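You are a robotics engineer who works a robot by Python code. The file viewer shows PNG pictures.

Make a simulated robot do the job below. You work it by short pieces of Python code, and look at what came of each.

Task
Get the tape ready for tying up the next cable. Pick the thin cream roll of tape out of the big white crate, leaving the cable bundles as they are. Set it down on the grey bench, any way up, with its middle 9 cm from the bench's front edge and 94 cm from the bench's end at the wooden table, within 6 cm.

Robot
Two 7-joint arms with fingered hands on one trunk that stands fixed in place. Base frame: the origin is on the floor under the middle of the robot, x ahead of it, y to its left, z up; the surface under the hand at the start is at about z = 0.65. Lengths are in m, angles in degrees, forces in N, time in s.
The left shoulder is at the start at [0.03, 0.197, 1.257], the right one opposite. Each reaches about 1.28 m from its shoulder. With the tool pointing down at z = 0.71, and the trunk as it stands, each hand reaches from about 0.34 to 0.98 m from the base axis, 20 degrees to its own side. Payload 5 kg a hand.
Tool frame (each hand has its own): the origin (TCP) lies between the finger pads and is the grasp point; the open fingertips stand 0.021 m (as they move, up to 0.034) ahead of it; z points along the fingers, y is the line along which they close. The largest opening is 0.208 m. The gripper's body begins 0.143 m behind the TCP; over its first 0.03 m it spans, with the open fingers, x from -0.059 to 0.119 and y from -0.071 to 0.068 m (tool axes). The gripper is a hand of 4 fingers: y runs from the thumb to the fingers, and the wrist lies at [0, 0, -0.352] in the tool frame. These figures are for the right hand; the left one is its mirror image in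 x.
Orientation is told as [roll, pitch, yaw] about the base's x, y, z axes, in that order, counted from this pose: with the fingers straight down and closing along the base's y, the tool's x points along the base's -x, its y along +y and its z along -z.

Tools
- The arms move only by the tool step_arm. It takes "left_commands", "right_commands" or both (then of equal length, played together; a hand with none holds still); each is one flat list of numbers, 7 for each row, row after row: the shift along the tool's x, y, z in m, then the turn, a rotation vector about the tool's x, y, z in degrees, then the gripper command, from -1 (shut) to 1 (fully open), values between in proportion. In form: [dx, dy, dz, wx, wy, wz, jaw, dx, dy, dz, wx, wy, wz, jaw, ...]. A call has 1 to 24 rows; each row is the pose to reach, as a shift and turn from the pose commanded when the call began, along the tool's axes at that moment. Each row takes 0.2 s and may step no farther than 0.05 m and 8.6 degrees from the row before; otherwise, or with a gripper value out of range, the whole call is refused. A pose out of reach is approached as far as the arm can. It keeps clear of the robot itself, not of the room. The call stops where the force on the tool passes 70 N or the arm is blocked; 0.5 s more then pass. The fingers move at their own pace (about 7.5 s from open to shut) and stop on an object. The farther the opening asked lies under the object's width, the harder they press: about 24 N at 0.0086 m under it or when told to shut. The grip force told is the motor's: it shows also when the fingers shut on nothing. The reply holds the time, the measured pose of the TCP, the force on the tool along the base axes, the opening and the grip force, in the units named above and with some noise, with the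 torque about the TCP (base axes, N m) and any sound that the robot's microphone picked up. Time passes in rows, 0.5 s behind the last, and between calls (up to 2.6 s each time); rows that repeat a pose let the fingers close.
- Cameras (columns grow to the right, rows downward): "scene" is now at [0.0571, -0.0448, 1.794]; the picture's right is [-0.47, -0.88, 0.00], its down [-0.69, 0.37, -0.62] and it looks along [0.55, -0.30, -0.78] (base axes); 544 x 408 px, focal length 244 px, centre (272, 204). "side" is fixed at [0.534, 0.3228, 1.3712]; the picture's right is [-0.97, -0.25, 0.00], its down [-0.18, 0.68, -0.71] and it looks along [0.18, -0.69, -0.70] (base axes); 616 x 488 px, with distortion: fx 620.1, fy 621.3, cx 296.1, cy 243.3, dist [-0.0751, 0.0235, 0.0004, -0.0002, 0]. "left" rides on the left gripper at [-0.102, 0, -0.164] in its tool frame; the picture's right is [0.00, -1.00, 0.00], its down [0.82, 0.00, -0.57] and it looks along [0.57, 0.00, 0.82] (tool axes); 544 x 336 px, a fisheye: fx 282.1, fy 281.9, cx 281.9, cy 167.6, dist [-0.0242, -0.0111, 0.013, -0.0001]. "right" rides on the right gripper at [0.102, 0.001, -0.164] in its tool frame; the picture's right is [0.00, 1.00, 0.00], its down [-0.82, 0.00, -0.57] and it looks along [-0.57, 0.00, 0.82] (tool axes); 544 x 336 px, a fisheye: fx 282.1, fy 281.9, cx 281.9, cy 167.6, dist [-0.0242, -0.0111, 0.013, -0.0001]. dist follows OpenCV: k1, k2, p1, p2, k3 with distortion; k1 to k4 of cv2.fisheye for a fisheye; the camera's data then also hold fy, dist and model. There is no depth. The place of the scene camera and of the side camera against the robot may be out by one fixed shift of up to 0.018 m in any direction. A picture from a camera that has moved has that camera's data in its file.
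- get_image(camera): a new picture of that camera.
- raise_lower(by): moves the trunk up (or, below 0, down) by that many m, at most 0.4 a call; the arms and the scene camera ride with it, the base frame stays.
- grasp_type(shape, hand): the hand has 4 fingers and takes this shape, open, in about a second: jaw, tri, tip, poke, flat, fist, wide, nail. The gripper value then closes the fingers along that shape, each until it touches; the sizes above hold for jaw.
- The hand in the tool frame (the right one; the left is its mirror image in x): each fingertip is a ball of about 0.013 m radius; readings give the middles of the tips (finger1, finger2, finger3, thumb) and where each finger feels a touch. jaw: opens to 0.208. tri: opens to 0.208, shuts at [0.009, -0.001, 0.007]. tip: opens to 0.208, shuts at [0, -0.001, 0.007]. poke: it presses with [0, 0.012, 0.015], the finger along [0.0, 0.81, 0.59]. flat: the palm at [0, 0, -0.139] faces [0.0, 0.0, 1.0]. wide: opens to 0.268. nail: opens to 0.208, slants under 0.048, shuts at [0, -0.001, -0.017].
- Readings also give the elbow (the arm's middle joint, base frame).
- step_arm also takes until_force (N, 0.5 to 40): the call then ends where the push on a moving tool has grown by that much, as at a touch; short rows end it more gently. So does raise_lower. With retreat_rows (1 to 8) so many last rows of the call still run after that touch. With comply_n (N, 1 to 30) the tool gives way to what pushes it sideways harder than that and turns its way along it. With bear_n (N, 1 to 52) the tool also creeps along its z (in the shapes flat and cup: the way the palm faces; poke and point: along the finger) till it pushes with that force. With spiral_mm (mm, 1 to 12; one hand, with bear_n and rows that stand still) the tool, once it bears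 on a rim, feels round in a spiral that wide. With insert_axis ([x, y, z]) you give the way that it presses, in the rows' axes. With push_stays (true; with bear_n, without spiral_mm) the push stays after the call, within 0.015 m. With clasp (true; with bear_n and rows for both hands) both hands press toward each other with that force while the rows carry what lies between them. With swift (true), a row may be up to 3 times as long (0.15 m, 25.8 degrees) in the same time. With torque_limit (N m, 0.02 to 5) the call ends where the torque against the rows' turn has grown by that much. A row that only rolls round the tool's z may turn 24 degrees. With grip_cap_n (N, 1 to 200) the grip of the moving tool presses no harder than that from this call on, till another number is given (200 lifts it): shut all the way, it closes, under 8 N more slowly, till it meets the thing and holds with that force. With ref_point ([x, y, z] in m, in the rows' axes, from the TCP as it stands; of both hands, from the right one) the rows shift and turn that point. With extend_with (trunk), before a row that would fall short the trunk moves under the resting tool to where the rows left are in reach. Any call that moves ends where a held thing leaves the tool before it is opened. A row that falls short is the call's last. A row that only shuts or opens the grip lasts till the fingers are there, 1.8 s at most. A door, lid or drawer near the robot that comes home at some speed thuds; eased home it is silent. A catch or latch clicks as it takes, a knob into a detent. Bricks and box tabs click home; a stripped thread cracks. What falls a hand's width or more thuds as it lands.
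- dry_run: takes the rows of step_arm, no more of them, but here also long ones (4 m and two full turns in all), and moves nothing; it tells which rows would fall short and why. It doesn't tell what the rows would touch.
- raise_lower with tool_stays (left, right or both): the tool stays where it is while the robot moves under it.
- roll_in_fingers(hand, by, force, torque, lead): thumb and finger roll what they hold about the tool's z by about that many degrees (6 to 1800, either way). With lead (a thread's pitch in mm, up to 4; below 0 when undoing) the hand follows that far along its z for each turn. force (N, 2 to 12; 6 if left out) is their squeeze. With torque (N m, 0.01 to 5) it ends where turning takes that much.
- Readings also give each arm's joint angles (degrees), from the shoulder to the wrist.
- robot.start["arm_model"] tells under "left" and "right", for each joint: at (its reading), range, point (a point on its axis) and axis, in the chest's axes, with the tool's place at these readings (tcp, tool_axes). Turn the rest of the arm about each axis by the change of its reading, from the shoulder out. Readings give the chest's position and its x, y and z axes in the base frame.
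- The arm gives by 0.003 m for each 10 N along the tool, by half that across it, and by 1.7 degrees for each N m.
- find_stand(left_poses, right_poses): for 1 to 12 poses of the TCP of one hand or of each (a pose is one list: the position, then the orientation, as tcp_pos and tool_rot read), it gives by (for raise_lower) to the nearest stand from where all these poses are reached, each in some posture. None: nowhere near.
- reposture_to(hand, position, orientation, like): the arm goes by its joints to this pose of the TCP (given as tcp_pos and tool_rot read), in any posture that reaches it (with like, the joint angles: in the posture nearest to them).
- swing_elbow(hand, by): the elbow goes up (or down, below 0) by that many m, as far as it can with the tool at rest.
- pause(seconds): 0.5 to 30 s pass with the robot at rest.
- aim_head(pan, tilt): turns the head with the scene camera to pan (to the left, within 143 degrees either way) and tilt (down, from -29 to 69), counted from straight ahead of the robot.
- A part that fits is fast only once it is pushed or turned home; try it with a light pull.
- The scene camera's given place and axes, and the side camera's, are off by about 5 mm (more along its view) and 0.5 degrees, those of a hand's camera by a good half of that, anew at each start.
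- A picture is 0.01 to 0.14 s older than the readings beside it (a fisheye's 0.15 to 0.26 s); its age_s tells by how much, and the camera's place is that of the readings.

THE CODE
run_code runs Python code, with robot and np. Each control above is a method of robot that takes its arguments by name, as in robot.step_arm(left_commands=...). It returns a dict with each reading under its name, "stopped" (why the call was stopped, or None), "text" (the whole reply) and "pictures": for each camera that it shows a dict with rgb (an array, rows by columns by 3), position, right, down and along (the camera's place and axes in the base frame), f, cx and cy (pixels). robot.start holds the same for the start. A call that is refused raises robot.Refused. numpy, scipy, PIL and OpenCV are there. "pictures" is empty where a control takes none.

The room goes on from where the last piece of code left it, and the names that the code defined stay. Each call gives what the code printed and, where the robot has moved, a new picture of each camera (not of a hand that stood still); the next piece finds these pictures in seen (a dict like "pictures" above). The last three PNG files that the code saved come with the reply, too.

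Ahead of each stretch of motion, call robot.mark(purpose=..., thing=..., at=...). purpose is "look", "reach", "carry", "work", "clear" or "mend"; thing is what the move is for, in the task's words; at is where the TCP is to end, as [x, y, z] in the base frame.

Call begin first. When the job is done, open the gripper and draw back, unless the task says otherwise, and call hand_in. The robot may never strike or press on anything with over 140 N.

Request:
begin()

```text
The code runs in /workdir/runs/start0.
time_s: 0.0
left_tcp_pos: [0.7447, 0.1079, 0.9517]
left_tool_rot: [0.0, 0.1, 0.1]
left_wrist_force: [0.6, -0.5, -0.3]
left_wrist_torque: [-0.04, -0.02, -0.02]
left_width: 0.2079
left_gripper_force: 0.1
left_shape: jaw
left_fingertips: [[-0.0371, 0.117, 0.0075], [0.0006, 0.1172, 0.0085], [0.0362, 0.1171, 0.0069], [0.0, -0.1207, 0.0062]]
left_joint angles: [-13.8, 46.3, -8.7, 89.1, -18.2, 48.9, 110.1]
left_elbow: [0.3974, 0.222, 1.5674]
right_tcp_pos: [0.6972, -0.5441, 0.8806]
right_tool_rot: [0.1, 0.0, 0.0]
right_wrist_force: [-0.3, -0.4, -0.7]
right_wrist_torque: [0.0, 0.0, 0.0]
right_width: 0.2077
right_gripper_force: 0.0
right_shape: jaw
right_fingertips: [[0.0374, 0.116, 0.0094], [0.0002, 0.1159, 0.0088], [-0.0365, 0.1158, 0.0087], [0.0002, -0.119, 0.006]]
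right_joint angles: [19.2, 43.2, -11.6, 82.9, -13.7, 45.8, -108.2]
right_elbow: [0.3651, -0.4239, 1.5154]
trunk travel left (down, up): [-0.109, 0.381]
chest position: [0.0053, -0.0013, 1.2554]
chest axes: [[1.0, -0.0002, -0.0045], [0.0002, 1.0, 0.0014], [0.0045, -0.0014, 1.0]]
head pan, tilt: [-28.2, 51.1]
at 0 s; pictures: scene, right, left, side
```

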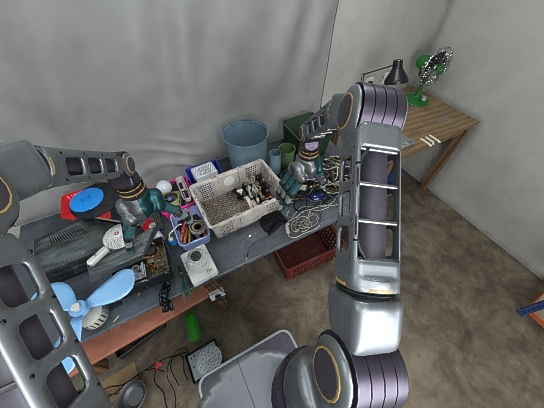

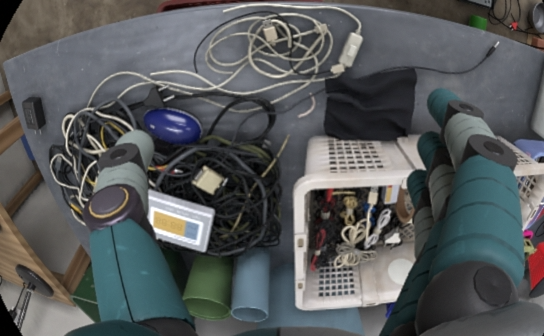

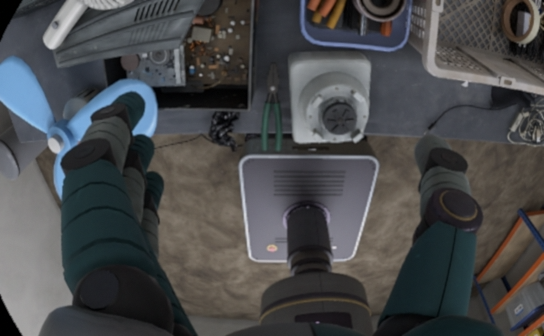

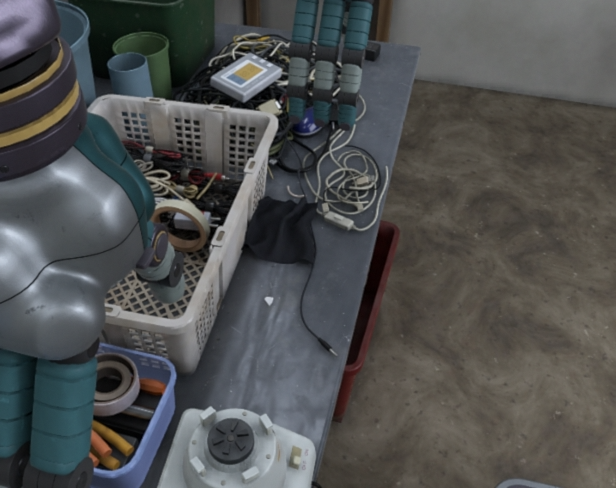

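```python
from PIL import Image
import cv2
S=robot.start
print(S.keys())
for k,p in S['pictures'].items():
    print(k,{a:(np.round(b,4).tolist() if a not in('rgb','model') else (b.shape if a=='rgb' else b)) for a,b in p.items()})
def crop(p,box,s,name):
    im=Image.fromarray(p['rgb']).crop(box)
    im=im.resize((im.width*s,im.height*s),Image.BICUBIC); im.save(name)
P=S['pictures']
crop(P['side'],(80,80,320,380),4,'a.png')
crop(P['scene'],(160,110,380,300),5,'b.png')
crop(P['left'],(400,0,544,150),6,'c.png')
print(S['arm_model'])
```

```text
dict_keys(['stopped', 'text', 'time_s', 'left_tcp_pos', 'left_tool_rot', 'left_wrist_force', 'left_wrist_torque', 'left_width', 'left_gripper_force', 'left_shape', 'left_fingertips', 'left_joint angles', 'left_elbow', 'right_tcp_pos', 'right_tool_rot', 'right_wrist_force', 'right_wrist_torque', 'right_width', 'right_gripper_force', 'right_shape', 'right_fingertips', 'right_joint angles', 'right_elbow', 'trunk travel left (down, up)', 'chest position', 'chest axes', 'head pan, tilt', 'pictures', 'arm_model'])
scene {'position': [0.0571, -0.0448, 1.794], 'right': [-0.473, -0.881, 0.0009], 'down': [-0.6889, 0.3692, -0.6238], 'along': [0.5492, -0.2957, -0.7816], 'f': 243.5, 'cx': 272.0, 'cy': 204.0, 'age_s': 0.019, 'rgb': (408, 544, 3)}
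right {'position': [0.5952, -0.5451, 1.0447], 'right': [0.0044, 1.0, 0.0003], 'down': [0.8209, -0.0039, 0.571], 'along': [0.571, -0.0023, -0.8209], 'f': 282.1, 'cx': 281.9, 'cy': 167.6, 'fy': 281.9, 'dist': [-0.0242, -0.0111, 0.013, -0.0001], 'model': 'fisheye', 'age_s': 0.194, 'rgb': (336, 544, 3)}
left {'position': [0.8461, 0.1083, 1.116], 'right': [0.0033, -1.0, -0.0017], 'down': [-0.8201, -0.0037, 0.5722], 'along': [-0.5722, -0.0005, -0.8201], 'f': 282.1, 'cx': 281.9, 'cy': 167.6, 'fy': 281.9, 'dist': [-0.0242, -0.0111, 0.013, -0.0001], 'model': 'fisheye', 'age_s': 0.186, 'rgb': (336, 544, 3)}
side {'position': [0.534, 0.3228, 1.3712], 'right': [-0.9674, -0.2531, 0.0], 'down': [-0.1774, 0.678, -0.7134], 'along': [0.1806, -0.6901, -0.7008], 'f': 620.1, 'cx': 296.1, 'cy': 243.3, 'fy': 621.3, 'dist': [-0.0751, 0.0235, 0.0004, -0.0002, 0.0], 'model': 'radial', 'age_s': 0.026, 'rgb': (488, 616, 3)}
{'left': {'at': [-13.79, 46.31, -8.68, 89.15, -18.2, 48.85, 110.1], 'range': [[-129.0, 129.0], [-84.0, 118.0], [-147.0, 147.0], [2.0, 147.0], [-164.0, 164.0], [-115.0, 115.0], [-172.0, 172.0]], 'point': [[0.025, 0.1374, -0.1656], [0.0243, 0.1986, 0.0016], [0.1246, 0.2095, 0.1036], [0.389, 0.2237, 0.3132], [0.5193, 0.1904, 0.2522], [0.7333, 0.1123, 0.0565], [0.7338, 0.1121, -0.0135]], 'axis': [[-0.0043, 0.3442, 0.9389], [0.2399, 0.9118, -0.3332], [-0.699, -0.076, -0.7111], [0.1355, 0.9623, -0.236], [-0.7125, 0.2601, 0.6517], [0.3437, 0.9391, 0.001], [-0.0082, 0.002, 1.0]], 'slides': [False, False, False, False, False, False, False], 'tcp': [0.7362, 0.1116, -0.2957], 'tool_axes': [[-1.0, 0.0001, -0.0082], [0.0001, 1.0, -0.002], [0.0082, -0.002, -1.0]]}, 'right': {'at': [19.19, 43.15, -11.59, 82.91, -13.72, 45.84, -108.24], 'range': [[-129.0, 129.0], [-84.0, 118.0], [-147.0, 147.0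], [2.0, 147.0], [-164.0, 164.0], [-115.0, 115.0], [-172.0, 172.0]], 'point': [[0.025, -0.1343, -0.1652], [0.0243, -0.1951, 0.0021], [0.1166, -0.2612, 0.0899], [0.3584, -0.4228, 0.2615], [0.4797, -0.4735, 0.1942], [0.686, -0.5413, -0.0132], [0.6866, -0.5414, -0.0832]], 'axis': [[0.0043, 0.3416, -0.9399], [0.3272, 0.8876, 0.3241], [0.6432, -0.4605, 0.6118], [0.4597, 0.8712, 0.1725], [0.6871, -0.2258, -0.6906], [0.3131, 0.9497, 0.0009], [0.0082, -0.0017, -1.0]], 'slides': [False, False, False, False, False, False, False], 'tcp': [0.6889, -0.5419, -0.3653], 'tool_axes': [[-1.0, 0.0001, -0.0082], [0.0001, 1.0, -0.0017], [0.0082, -0.0017, -1.0]]}}
at 0 s; pictures: a.png, b.png, c.png
```

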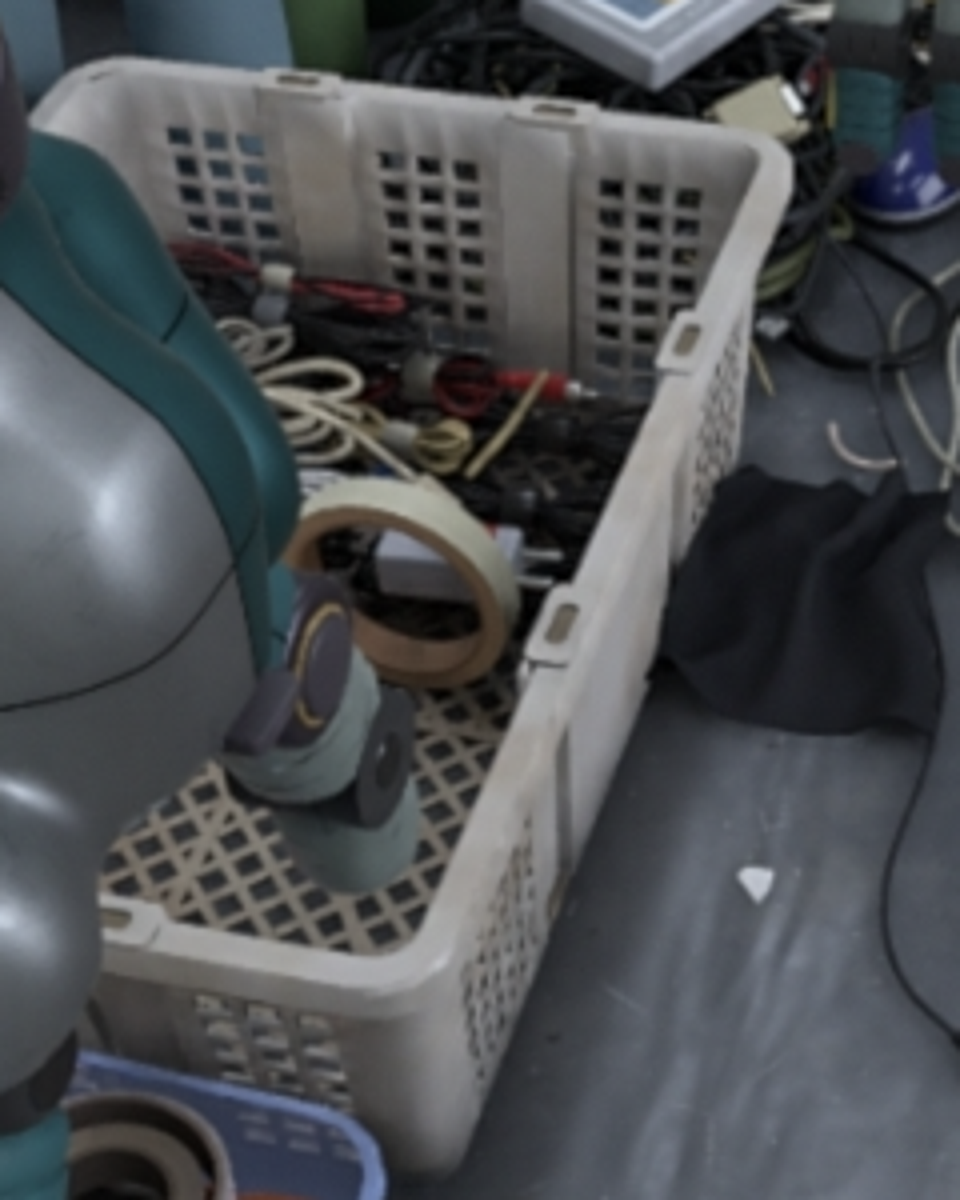

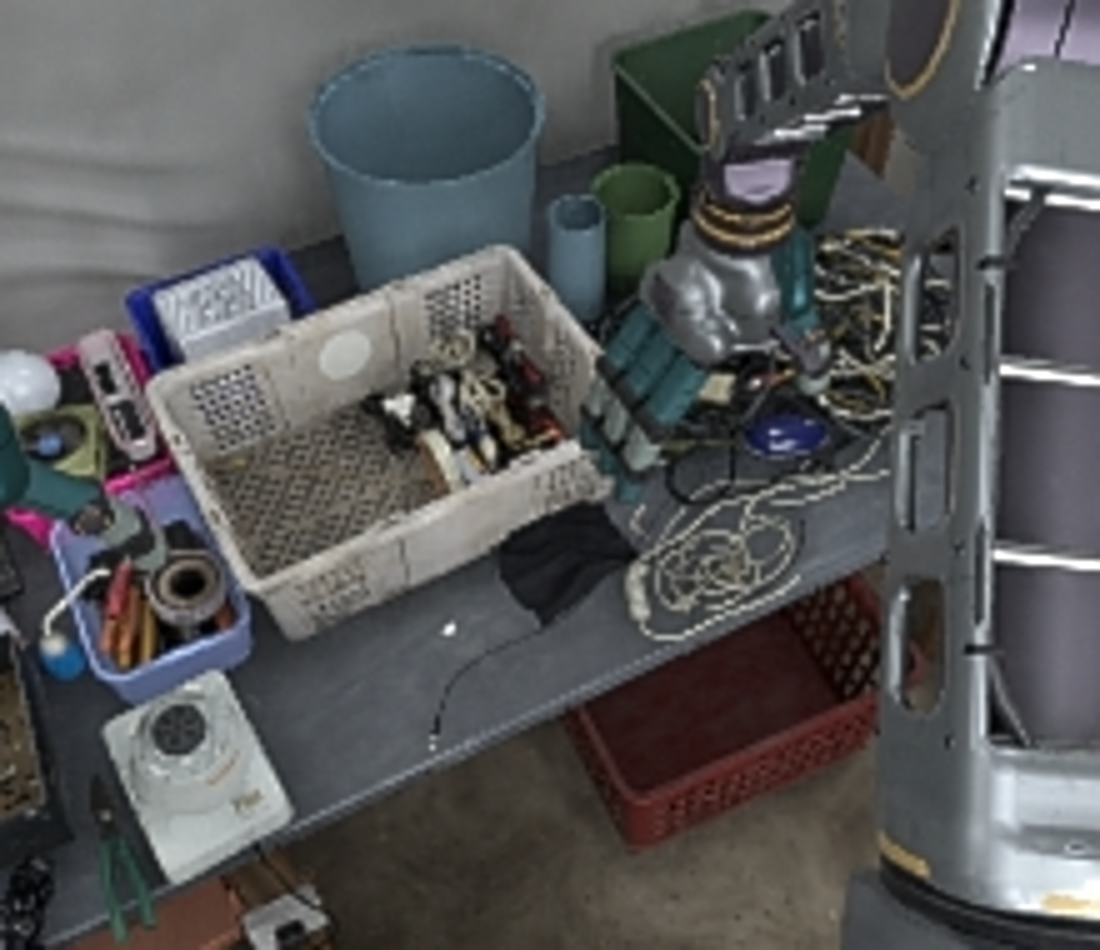

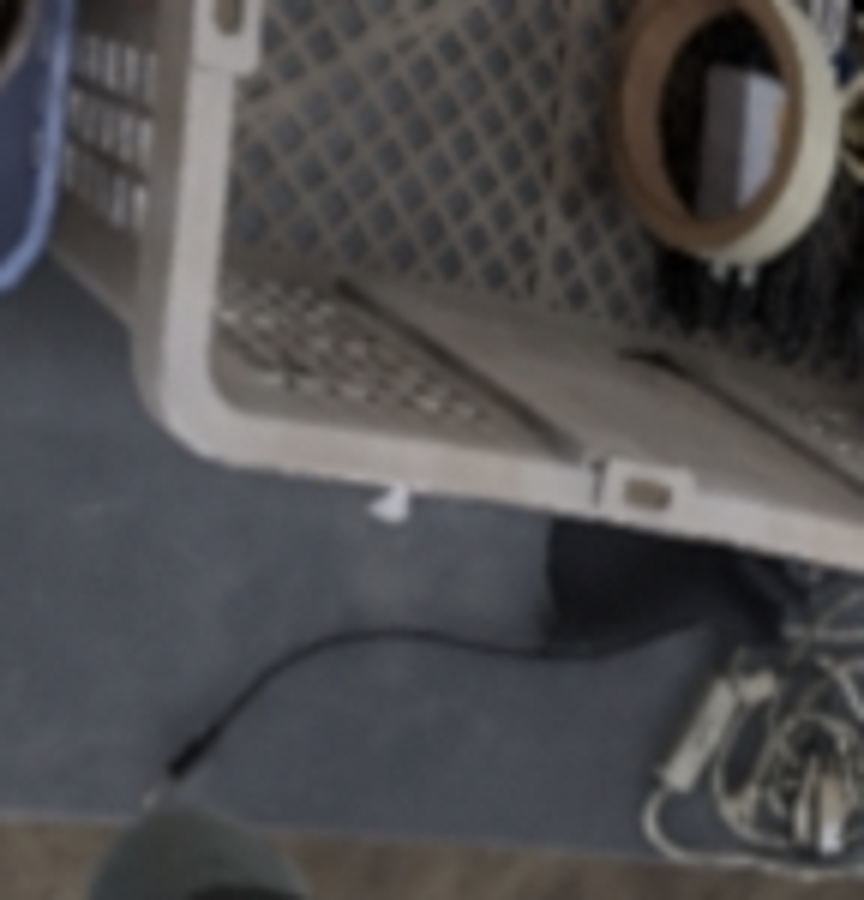

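```python
def Kd(p):
    K=np.array([[p['f'],0,p['cx']],[0,p.get('fy',p['f']),p['cy']],[0,0,1.]])
    return K,np.array(p.get('dist',[0,0,0,0,0]),float)
def Rm(p): return np.array([p['right'],p['down'],p['along']],float)
def ray(p,uv):
    K,d=Kd(p); uv=np.array(uv,float).reshape(-1,1,2)
    if p.get('model')=='fisheye': n=cv2.fisheye.undistortPoints(uv,K,d)
    else: n=cv2.undistortPoints(uv,K,d)
    n=n.reshape(-1,2); v=np.c_[n,np.ones(len(n))]@Rm(p)
    return v/np.linalg.norm(v,axis=1,keepdims=True)
def proj(p,X):
    K,d=Kd(p); X=np.array(X,float).reshape(-1,3)
    c=(X-np.array(p['position']))@Rm(p).T
    if p.get('model')=='fisheye': u,_=cv2.fisheye.projectPoints(c.reshape(-1,1,3),np.zeros(3),np.zeros(3),K,d)
    else: u,_=cv2.projectPoints(c.reshape(-1,1,3),np.zeros(3),np.zeros(3),K,d)
    return u.reshape(-1,2)
def onz(p,uv,z):
    r=ray(p,uv); o=np.array(p['position']); return o+r*((z-o[2])/r[:,2:3])
def tri(*obs):
    A=np.zeros((3,3));b=np.zeros(3)
    for p,uv in obs:
        r=ray(p,uv)[0];M=np.eye(3)-np.outer(r,r);A+=M;b+=M@np.array(p['position'])
    X=np.linalg.solve(A,b)
    return X,[np.round(proj(p,X)[0]-uv,1) for p,uv in obs]
np.set_printoptions(precision=4,suppress=True)
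def avg(cam,n=6):
    ims=[]
    for i in range(n):
        r=robot.get_image(camera=cam); p=r['pictures'][cam]; ims.append(p['rgb'].astype(float))
    p=dict(p); p['rgb']=np.clip(np.mean(ims,0),0,255).astype(np.uint8); return p
A={c:avg(c,4) for c in ['scene','side','left','right']}
from PIL import ImageDraw
def crop(p,box,s,name,pts=None,gain=1.0,grid=10):
    im=Image.fromarray(np.clip(255*(p['rgb']/255.)**(1/gain),0,255).astype(np.uint8)).crop(box)
    im=im.resize((im.width*s,im.height*s),Image.BICUBIC)
    d=ImageDraw.Draw(im)
    if grid:
        for u in range((box[0]//grid+1)*grid,box[2],grid):
            x=(u-box[0]+.5)*s; d.line([x,0,x,6],fill='yellow'); d.text((x-8,7),str(u),fill='yellow')
        for v in range((box[1]//grid+1)*grid,box[3],grid):
            y=(v-box[1]+.5)*s; d.line([0,y,6,y],fill='yellow'); d.text((8,y-5),str(v),fill='yellow')
    if pts is not None:
        for col,uv in pts:
            for u,v in uv:
                x=(u-box[0]+.5)*s;y=(v-box[1]+.5)*s; d.ellipse([x-1.5,y-1.5,x+1.5,y+1.5],fill=col)
    im.save(name)
crop(A['side'],(135,180,235,270),10,'a.png',gain=1.3)
crop(A['right'],(290,130,450,310),6,'b.png',gain=1.3)
crop(A['right'],(0,0,544,336),2,'c.png',gain=1.3,grid=50)
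```

```text
at 0 s; pictures: a.png, b.png, c.png
```

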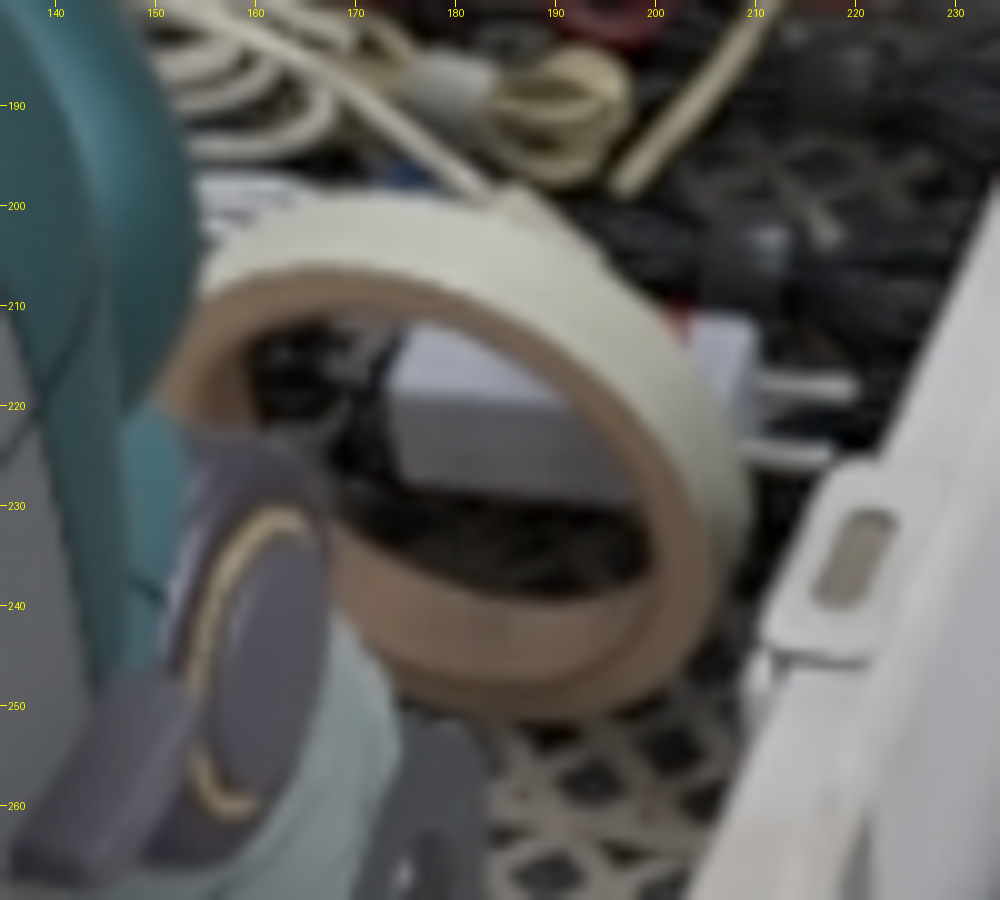

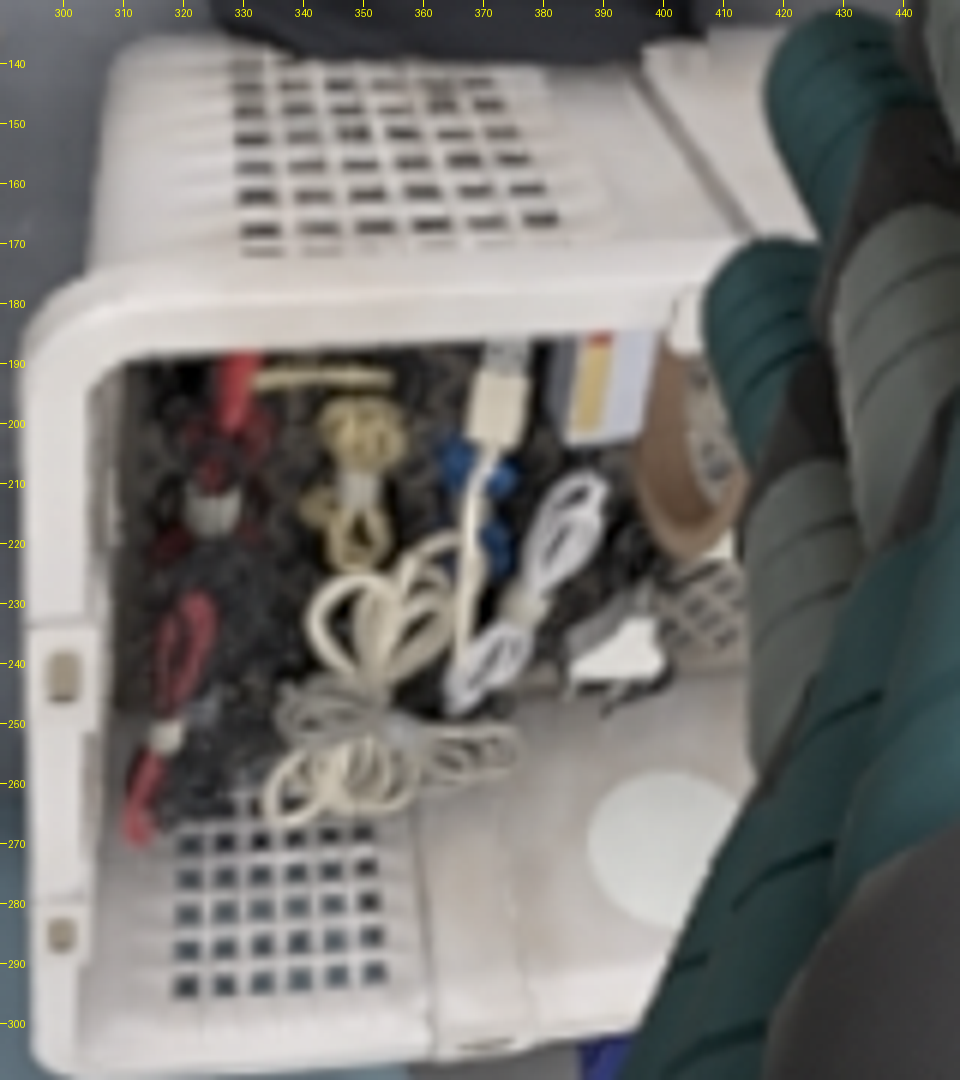

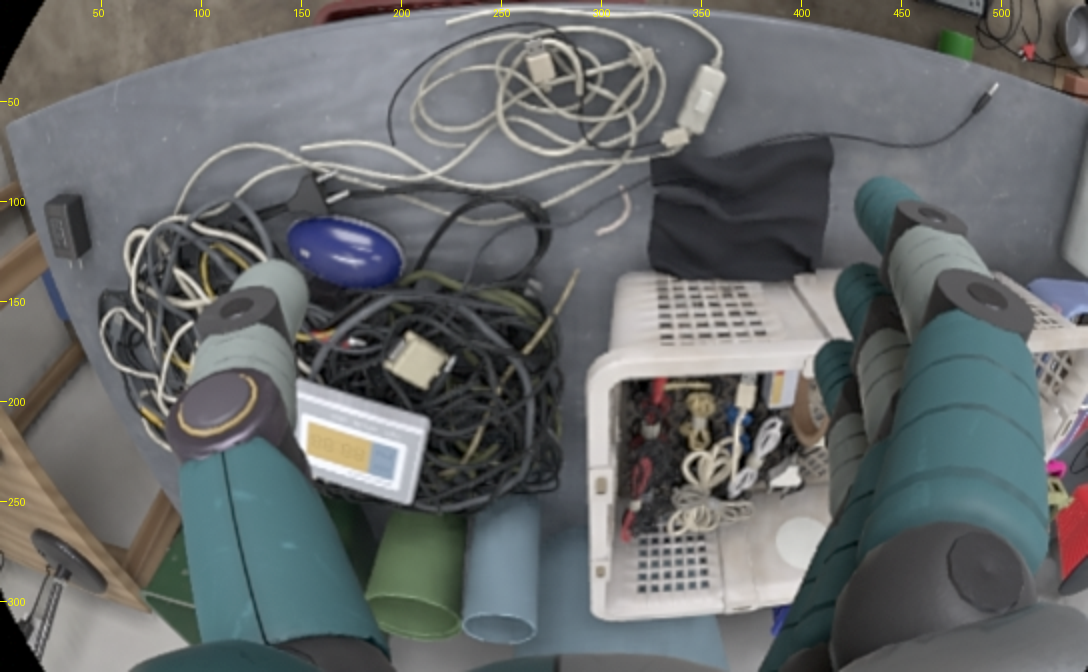

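```python
crop(A['left'],(484,0,544,60),15,'a.png',gain=1.5)
crop(A['side'],(200,20,440,380),3,'b.png',gain=1.3,grid=20)
crop(A['scene'],(220,170,280,230),15,'c.png',gain=1.2)
```

```text
at 0 s; pictures: a.png, b.png, c.png
```

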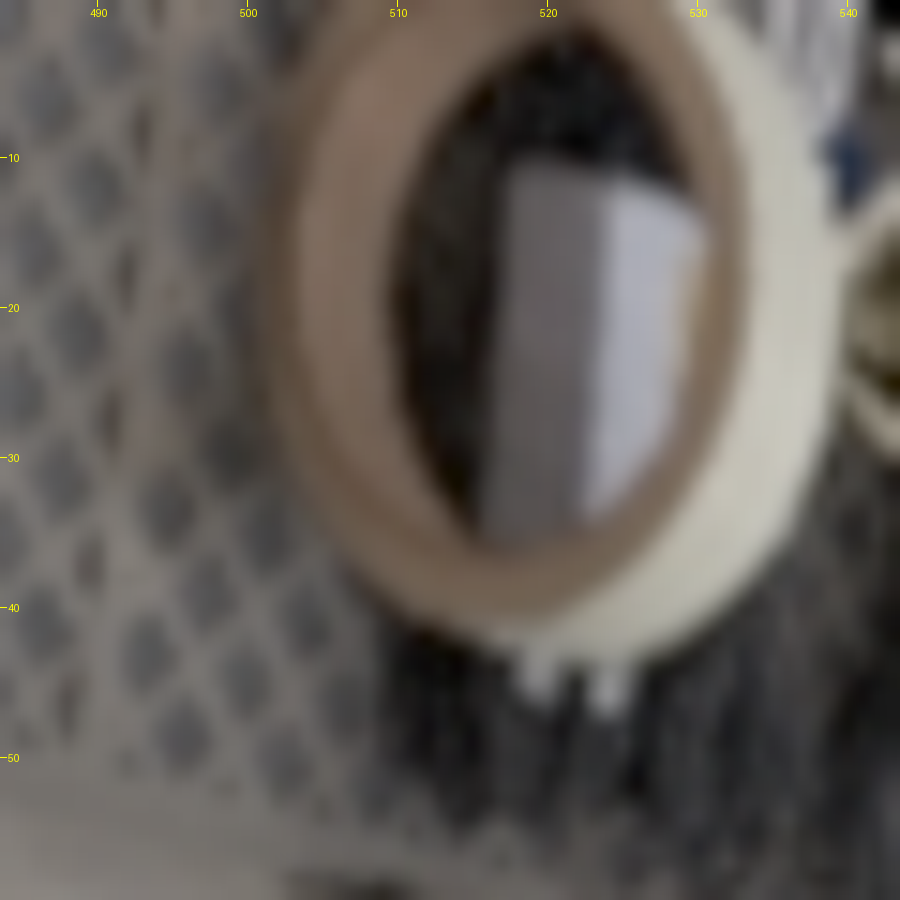

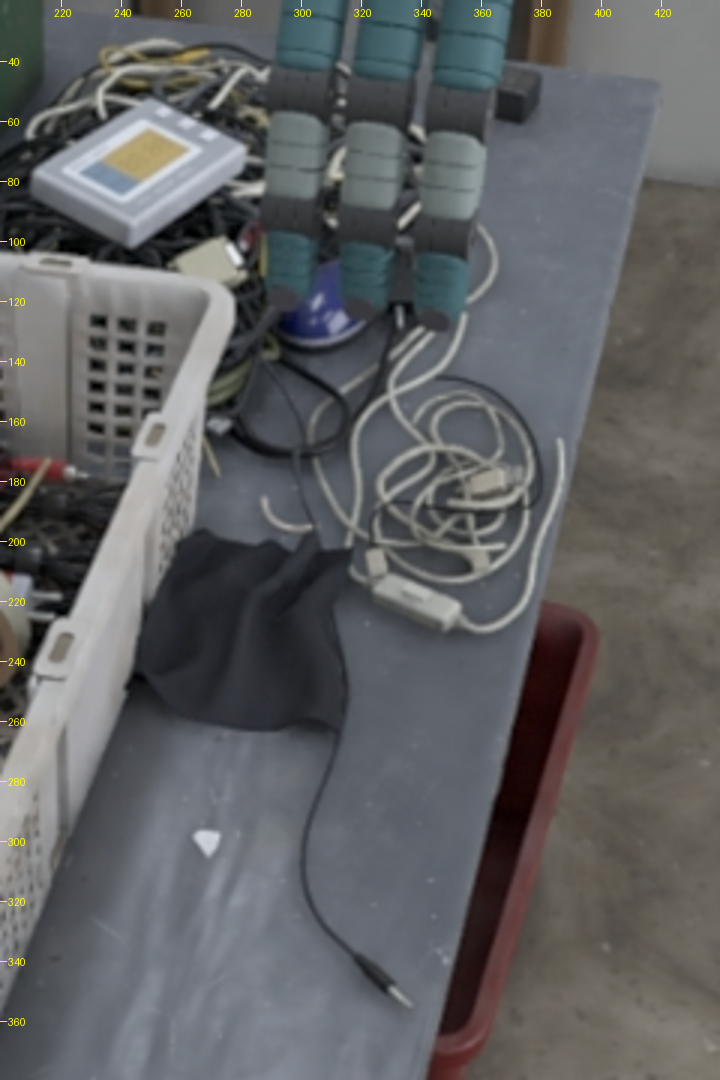

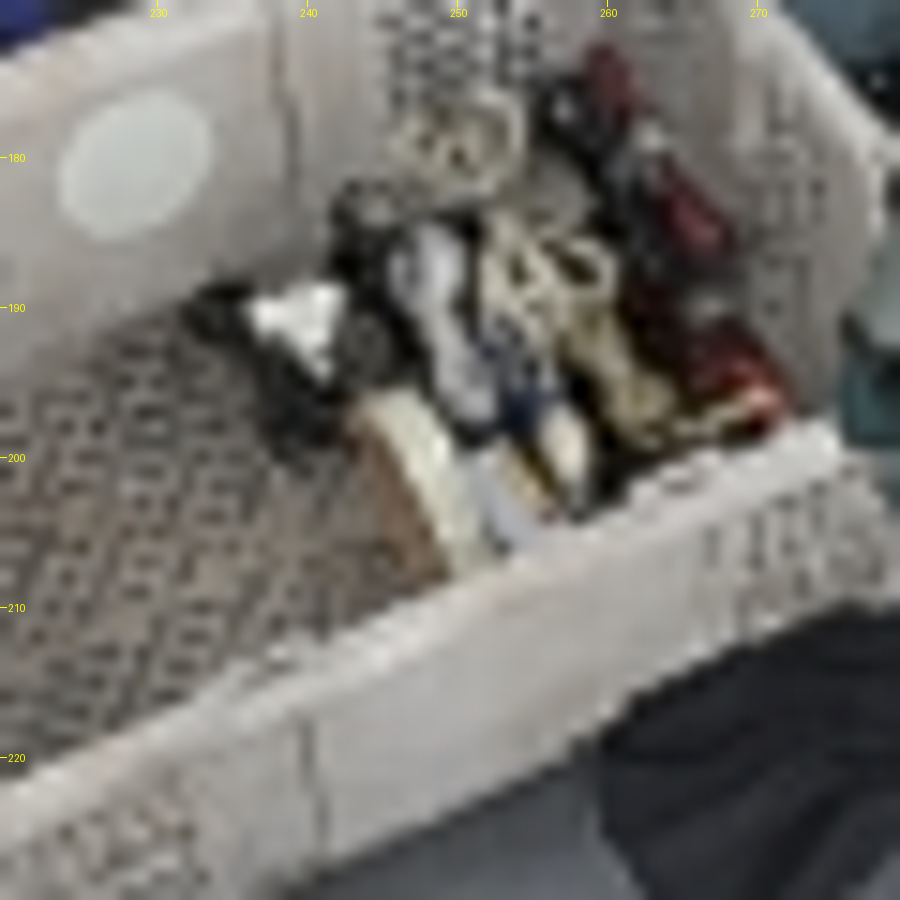

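```python
obs={
'jack':dict(side=(336,354.5),right=(497.5,42.3),left=(424.3,133),scene=(245.9,258.7)),
'scrap':dict(side=(268,300),left=(464.8,83.7),scene=(249.3,235.1)),
'corner':dict(side=(419.5,46.5),right=(3.5,63)),
'slotF':dict(side=(219.8,235.3),left=(507.3,81.7)),
'slotR1':dict(side=(217.8,107.3),right=(299.8,242.3)),
'slotR2':dict(side=(154,99.3),right=(299.7,285.3)),
'charger':dict(side=(173.5,218.5),left=(524,11.3),right=(395.5,202)),
'sticker':dict(right=(401.5,271),scene=(228.5,180.5)),
'yellowend':dict(side=(196.7,198.3),right=(354.5,192.8)),
}
for k,o in obs.items():
    print(k,*tri(*[(A[c],np.array(u)) for c,u in o.items()]))
crop(A['left'],(260,0,544,170),4,'a.png',gain=1.5,grid=20)
crop(A['side'],(60,280,380,488),4,'b.png',gain=1.3,grid=20)
crop(A['right'],(0,30,120,260),5,'c.png',gain=1.2)
```

```text
jack [ 0.6097 -0.1855  0.6519] [array([-0.5, -0.6]), array([-1.1, -2.2]), array([ 1.9, -0. ]), array([-1.1,  0.3])]
scrap [ 0.7282 -0.2617  0.6462] [array([2., 0.]), array([ 2.2, -1.4]), array([-0.6,  0.7])]
corner [ 0.5996 -1.0807  0.6786] [array([-1.3,  0.1]), array([-0.6, -1.2])]
slotF [ 0.781  -0.2219  0.8032] [array([-0.2,  2. ]), array([1.6, 0.5])]
slotR1 [ 0.8914 -0.5227  0.7995] [array([0.7, 1.1]), array([-0.4,  1.6])]
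slotR2 [ 1.0071 -0.5182  0.7996] [array([0.8, 1.6]), array([-0.5,  1.7])]
charger [ 0.9119 -0.3443  0.6956] [array([1.2, 1.7]), array([ 1.8, -1.1]), array([ 0.6, -0.6])]
sticker [ 1.075  -0.2971  0.7413] [array([-0.4,  1.2]), array([0. , 0.5])]
yellowend [ 0.9044 -0.4207  0.6796] [array([0.5, 0.5]), array([-0.1,  0.7])]
at 0 s; pictures: a.png, b.png, c.png
```

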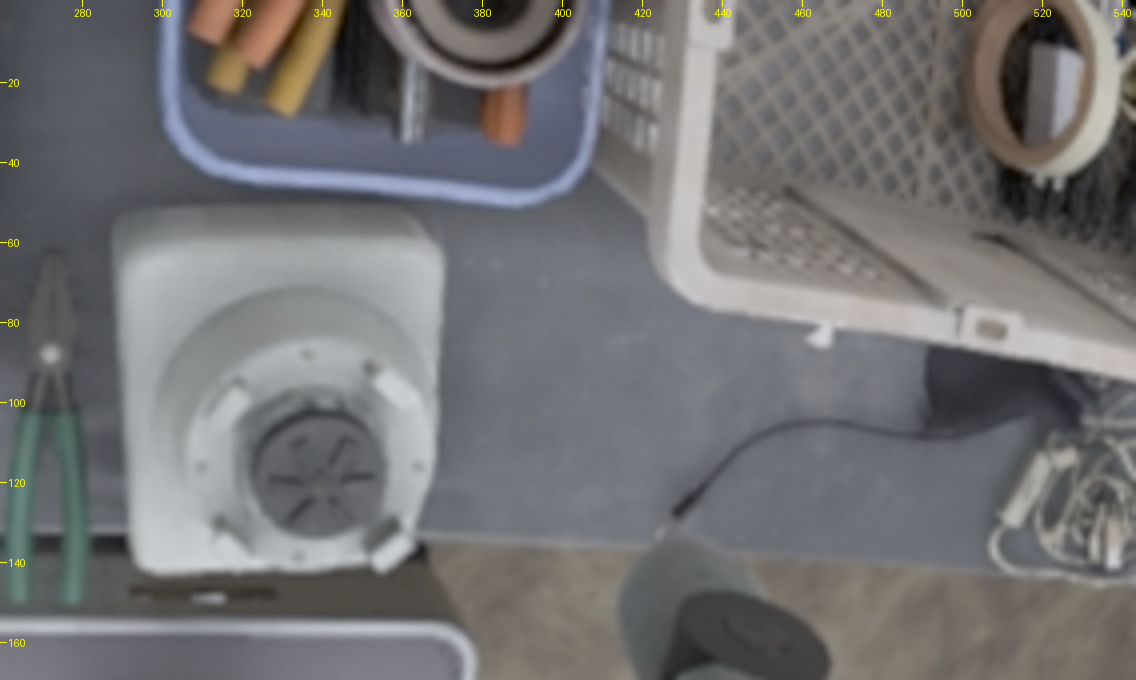

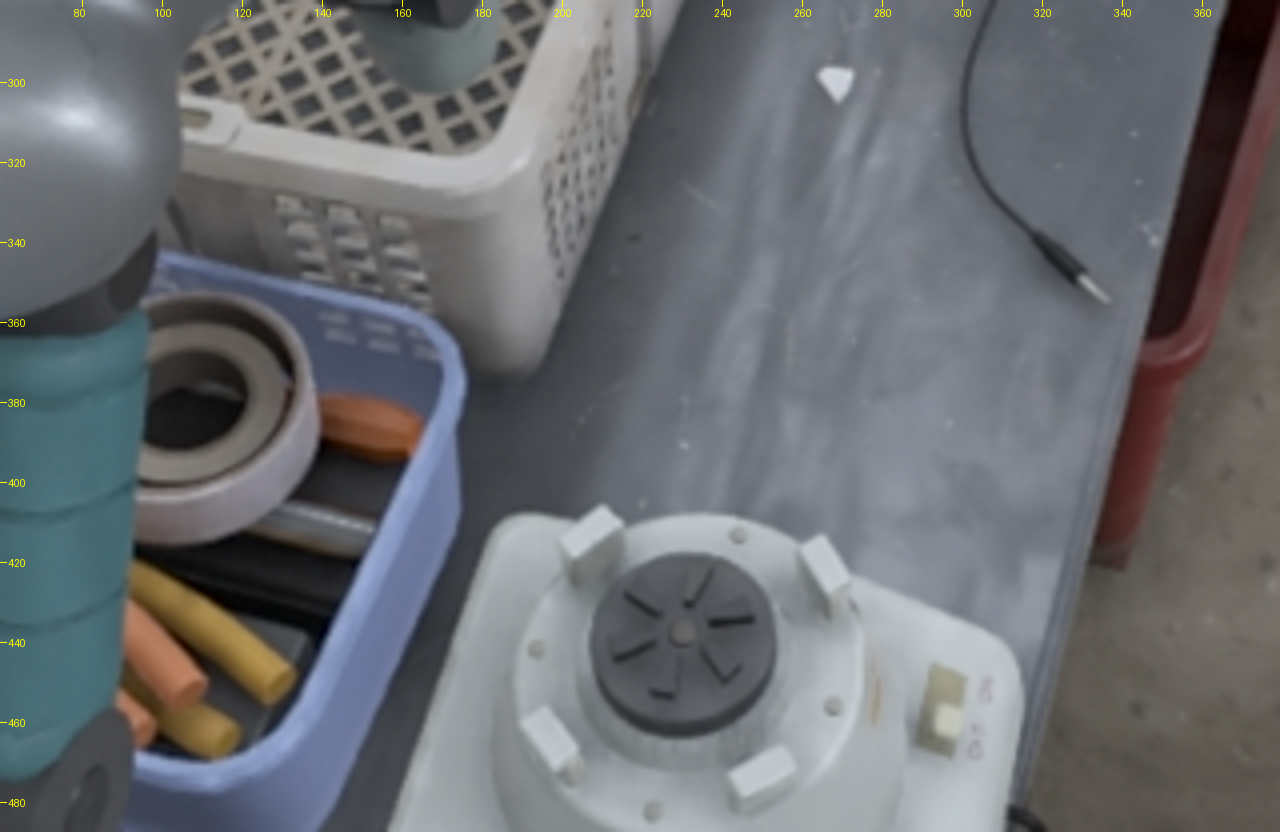

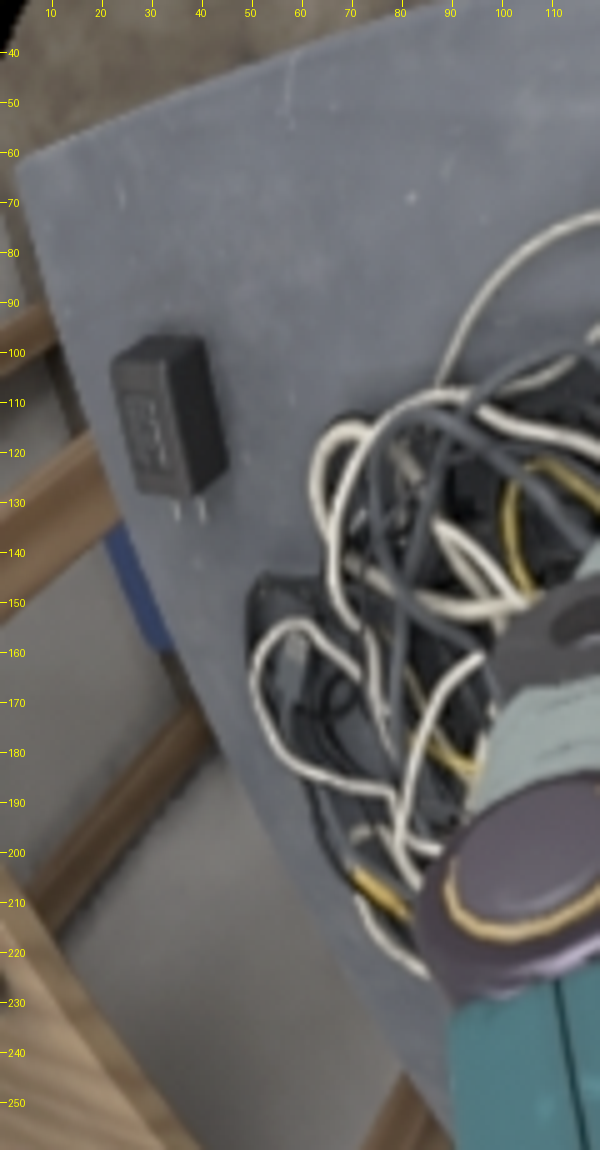

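```python
from scipy.optimize import least_squares
from scipy.spatial.transform import Rotation as Ro
obs['corner']['right']=(2.8,62)
obs.update({
'hub':dict(side=(230,437.5),left=(339,119)),
'sc1':dict(side=(244,413),left=(364,116)),
'sc2':dict(side=(193.4,441.6),left=(336.2,88.2)),
'sc3':dict(side=(222.7,482.2),left=(309.7,116.3)),
'sc4':dict(side=(267.7,456),left=(334,138.5)),
})
cams=['scene','side','left','right']
def adj(p,d):
    q=dict(p); R=Ro.from_rotvec(d[3:]).as_matrix()
    q['position']=np.array(p['position'])+d[:3]
    for k in('right','down','along'): q[k]=R@np.array(p[k])
    return q
names=list(obs)
X0=np.array([tri(*[(A[c],np.array(u)) for c,u in obs[k].items()])[0] for k in names])
sig={'scene':[.01]*3+[.009]*3,'side':[.01]*3+[.009]*3,'left':[.003]*3+[.005]*3,'right':[.003]*3+[.005]*3}
def res(x):
    D=x[:24].reshape(4,6);X=x[24:].reshape(-1,3);C={c:adj(A[c],D[i]) for i,c in enumerate(cams)}
    r=[D[i]/sig[c] for i,c in enumerate(cams)]
    for k,Xi in zip(names,X):
        for c,u in obs[k].items(): r.append((proj(C[c],Xi)[0]-u)/0.6)
    r.append([(X[2,2]-X[1,2]+0.001)/.002,(X[0,2]-X[1,2]-0.002)/.002])
    return np.concatenate(r)
s=least_squares(res,np.r_[np.zeros(24),X0.ravel()],x_scale=0.01)
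D=s.x[:24].reshape(4,6);print(D,s.cost)
for k,X in zip(names,s.x[24:].reshape(-1,3)):print(k,X)
C={c:adj(A[c],D[i]) for i,c in enumerate(cams)}
zb=0.65
print(onz(C['side'],[(419.5,46.5),(400,140),(363,280),(345,360),(332,410)],zb))
print(onz(C['right'],[(2.8,62),(10.5,92),(21,130),(34,160),(43,177),(81,244),(88,30)],zb))
print(onz(C['left'],[(280,133),(380,135),(500,141.5)],zb))
```

```text
[[ 0.0031  0.003  -0.0034  0.0036  0.0015  0.0037]
 [ 0.0036 -0.0048 -0.0112 -0.0002  0.0018 -0.0015]
 [ 0.0015  0.0007  0.0017 -0.0003 -0.0011  0.0017]
 [-0.0021 -0.0005 -0.0004 -0.0007  0.0012  0.0013]] 3.798988513704598
jack [ 0.6098 -0.1825  0.6509]
scrap [ 0.7282 -0.2545  0.6495]
corner [ 0.5986 -1.1261  0.6485]
slotF [ 0.7818 -0.2265  0.7963]
slotR1 [ 0.8914 -0.5221  0.7939]
slotR2 [ 1.0058 -0.5173  0.7949]
charger [ 0.9119 -0.3443  0.6927]
sticker [ 1.0854 -0.2886  0.7289]
yellowend [ 0.9033 -0.4198  0.6749]
hub [0.6837 0.0281 0.7628]
sc1 [ 0.6824 -0.013   0.7453]
sc2 [0.7241 0.0339 0.7457]
sc3 [0.679  0.0685 0.7449]
sc4 [0.6426 0.029  0.7447]
[[ 0.5985 -1.1228  0.65  ]
 [ 0.5927 -0.715   0.65  ]
 [ 0.5981 -0.3296  0.65  ]
 [ 0.5956 -0.1774  0.65  ]
 [ 0.5964 -0.0971  0.65  ]]
[[ 0.5986 -1.1241  0.65  ]
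 [ 0.6684 -1.1258  0.65  ]
 [ 0.7616 -1.1356  0.65  ]
 [ 0.8432 -1.1322  0.65  ]
 [ 0.8929 -1.127   0.65  ]
 [ 1.133  -1.1259  0.65  ]
 [ 0.5982 -0.8554  0.65  ]]
[[ 0.6009  0.112   0.65  ]
 [ 0.601  -0.0835  0.65  ]
 [ 0.6022 -0.4193  0.65  ]]
at 0 s; pictures: none, as the robot has not moved
```

```python
# edge points: (cam, face 0=near(+y) 1=far, radius o/i, pts)
def sa(pts): return [(135+x/10-.5,180+y/10-.5) for x,y in pts]
def la(pts): return [(484+x/15-.5,y/15-.5) for x,y in pts]
def ra(pts): return [(290+x/6-.5,130+y/6-.5) for x,y in pts]
E=[('side',0,'o',sa([(200,305),(260,272),(340,262),(440,277),(540,325),(620,393),(680,470),(712,550),(705,630),(660,688),(590,716),(500,720),(420,700),(165,375)])),
('side',0,'i',sa([(250,340),(300,317),(370,312),(450,327),(530,372),(600,440),(642,510),(652,570),(630,635),(570,675),(500,680),(420,665),(205,400)])),
('side',1,'o',sa([(260,212),(340,193),(430,197),(620,283),(690,360),(738,445),(752,510)])),
('side',1,'i',sa([(340,520),(400,560),(470,590),(550,600),(620,588),(255,410)])),
('left',0,'o',la([(680,20),(725,120),(748,250),(735,380),(690,490),(610,585),(520,628),(420,620),(330,550),(275,430),(255,290),(280,110)])),
('left',0,'i',la([(620,55),(675,140),(705,240),(695,370),(650,470),(570,540),(490,555),(400,520),(325,420),(298,280),(320,130)])),
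('left',1,'o',la([(760,40),(820,150),(843,290),(825,430),(775,545),(690,630),(600,662)])),
('left',1,'i',la([(520,50),(450,115),(405,210),(390,310),(410,430),(460,520)])),
]
def basis(n):
    n=n/np.linalg.norm(n); a=np.cross(n,[0,0,1.]);a/=np.linalg.norm(a);b=np.cross(a,n);return n,a,b
def ring(x,face,rad,N=360):
    c=x[:3];az,el,Rr,ri,w=x[3:8]
    n,a,b=basis(np.array([np.sin(az)*np.cos(el),np.cos(az)*np.cos(el),np.sin(el)]))
    t=np.linspace(0,2*np.pi,N)[:,None]
    return c+n*w*(0.5-face)+(Rr if rad=='o' else ri)*(np.cos(t)*a+np.sin(t)*b)
def pdist(uv,pts):
    a=uv[:-1];d=uv[1:]-a;o=[]
    for q in np.array(pts):
        t=np.clip(((q-a)*d).sum(1)/(d*d).sum(1),0,1);e=q-a-t[:,None]*d;L=np.linalg.norm(e,axis=1);i=L.argmin()
        o.append(L[i]*np.sign(d[i,0]*e[i,1]-d[i,1]*e[i,0]))
    return np.array(o)
def rres(x): return np.concatenate([pdist(proj(C[c],ring(x,f,r)),pts) for c,f,r,pts in E])
s=least_squares(rres,[0.885,-0.31,0.70,0,0.4,0.05,0.04,0.02],x_scale=[.01,.01,.01,.1,.1,.01,.01,.01])
T=s.x;print(T,np.degrees(T[3:5]),np.std(s.fun))
def ov(p,x): return [(col,proj(p,ring(x,f,r,60))) for col,f,r in[('red',0,'o'),('orange',0,'i'),('cyan',1,'o'),('blue',1,'i')]]
crop(C['side'],(135,180,235,270),8,'a.png',gain=1.3,pts=ov(C['side'],T))
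crop(C['right'],(350,150,450,260),8,'b.png',gain=1.3,pts=ov(C['right'],T))
crop(C['scene'],(220,170,280,230),12,'c.png',gain=1.2,pts=ov(C['scene'],T))
print('rim side inner',onz(C['side'],[(185,315),(211,252),(246,175),(268,120),(106,307)],0.795))
print('rim side outer',onz(C['side'],[(192,322),(277,120)],0.795))
print('rim scene',onz(C['scene'],[(160+x/5-.5,110+y/5-.5) for x,y in[(148,385),(255,592),(505,243)]],0.795))
print('cable',onz(C['side'],[(336,354.5),(318,338),(305,325),(300.5,308),(304,290),(312,263)],0.652))
print('blender',onz(C['side'],[(190,408),(310,438)],0.72))
print('crate foot',onz(C['side'],[(193,372),(215,315),(242,255)],0.65))
```

```text
[ 0.8915 -0.323   0.7012  0.0041  0.0111  0.0467  0.0375  0.0181] [0.2324 0.6339] 0.39619409545506495
rim side inner [[ 0.7767 -0.0905  0.795 ]
 [ 0.7829 -0.1955  0.795 ]
 [ 0.7882 -0.3579  0.795 ]
 [ 0.798  -0.5048  0.795 ]
 [ 0.872  -0.0776  0.795 ]]
rim side outer [[ 0.765  -0.083   0.795 ]
 [ 0.7838 -0.5085  0.795 ]]
rim scene [[ 1.0834 -0.0645  0.795 ]
 [ 0.7678 -0.0792  0.795 ]
 [ 1.1086 -0.518   0.795 ]]
cable [[ 0.6093 -0.1818  0.652 ]
 [ 0.6398 -0.203   0.652 ]
 [ 0.6632 -0.2208  0.652 ]
 [ 0.6772 -0.2497  0.652 ]
 [ 0.6808 -0.2851  0.652 ]
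 [ 0.6823 -0.343   0.652 ]]
blender [[ 0.7512 -0.0166  0.72  ]
 [ 0.607  -0.0153  0.72  ]]
crate foot [[ 0.7908 -0.1059  0.65  ]
 [ 0.7954 -0.2067  0.65  ]
 [ 0.7954 -0.3336  0.65  ]]
at 0 s; pictures: a.png, b.png, c.png
```

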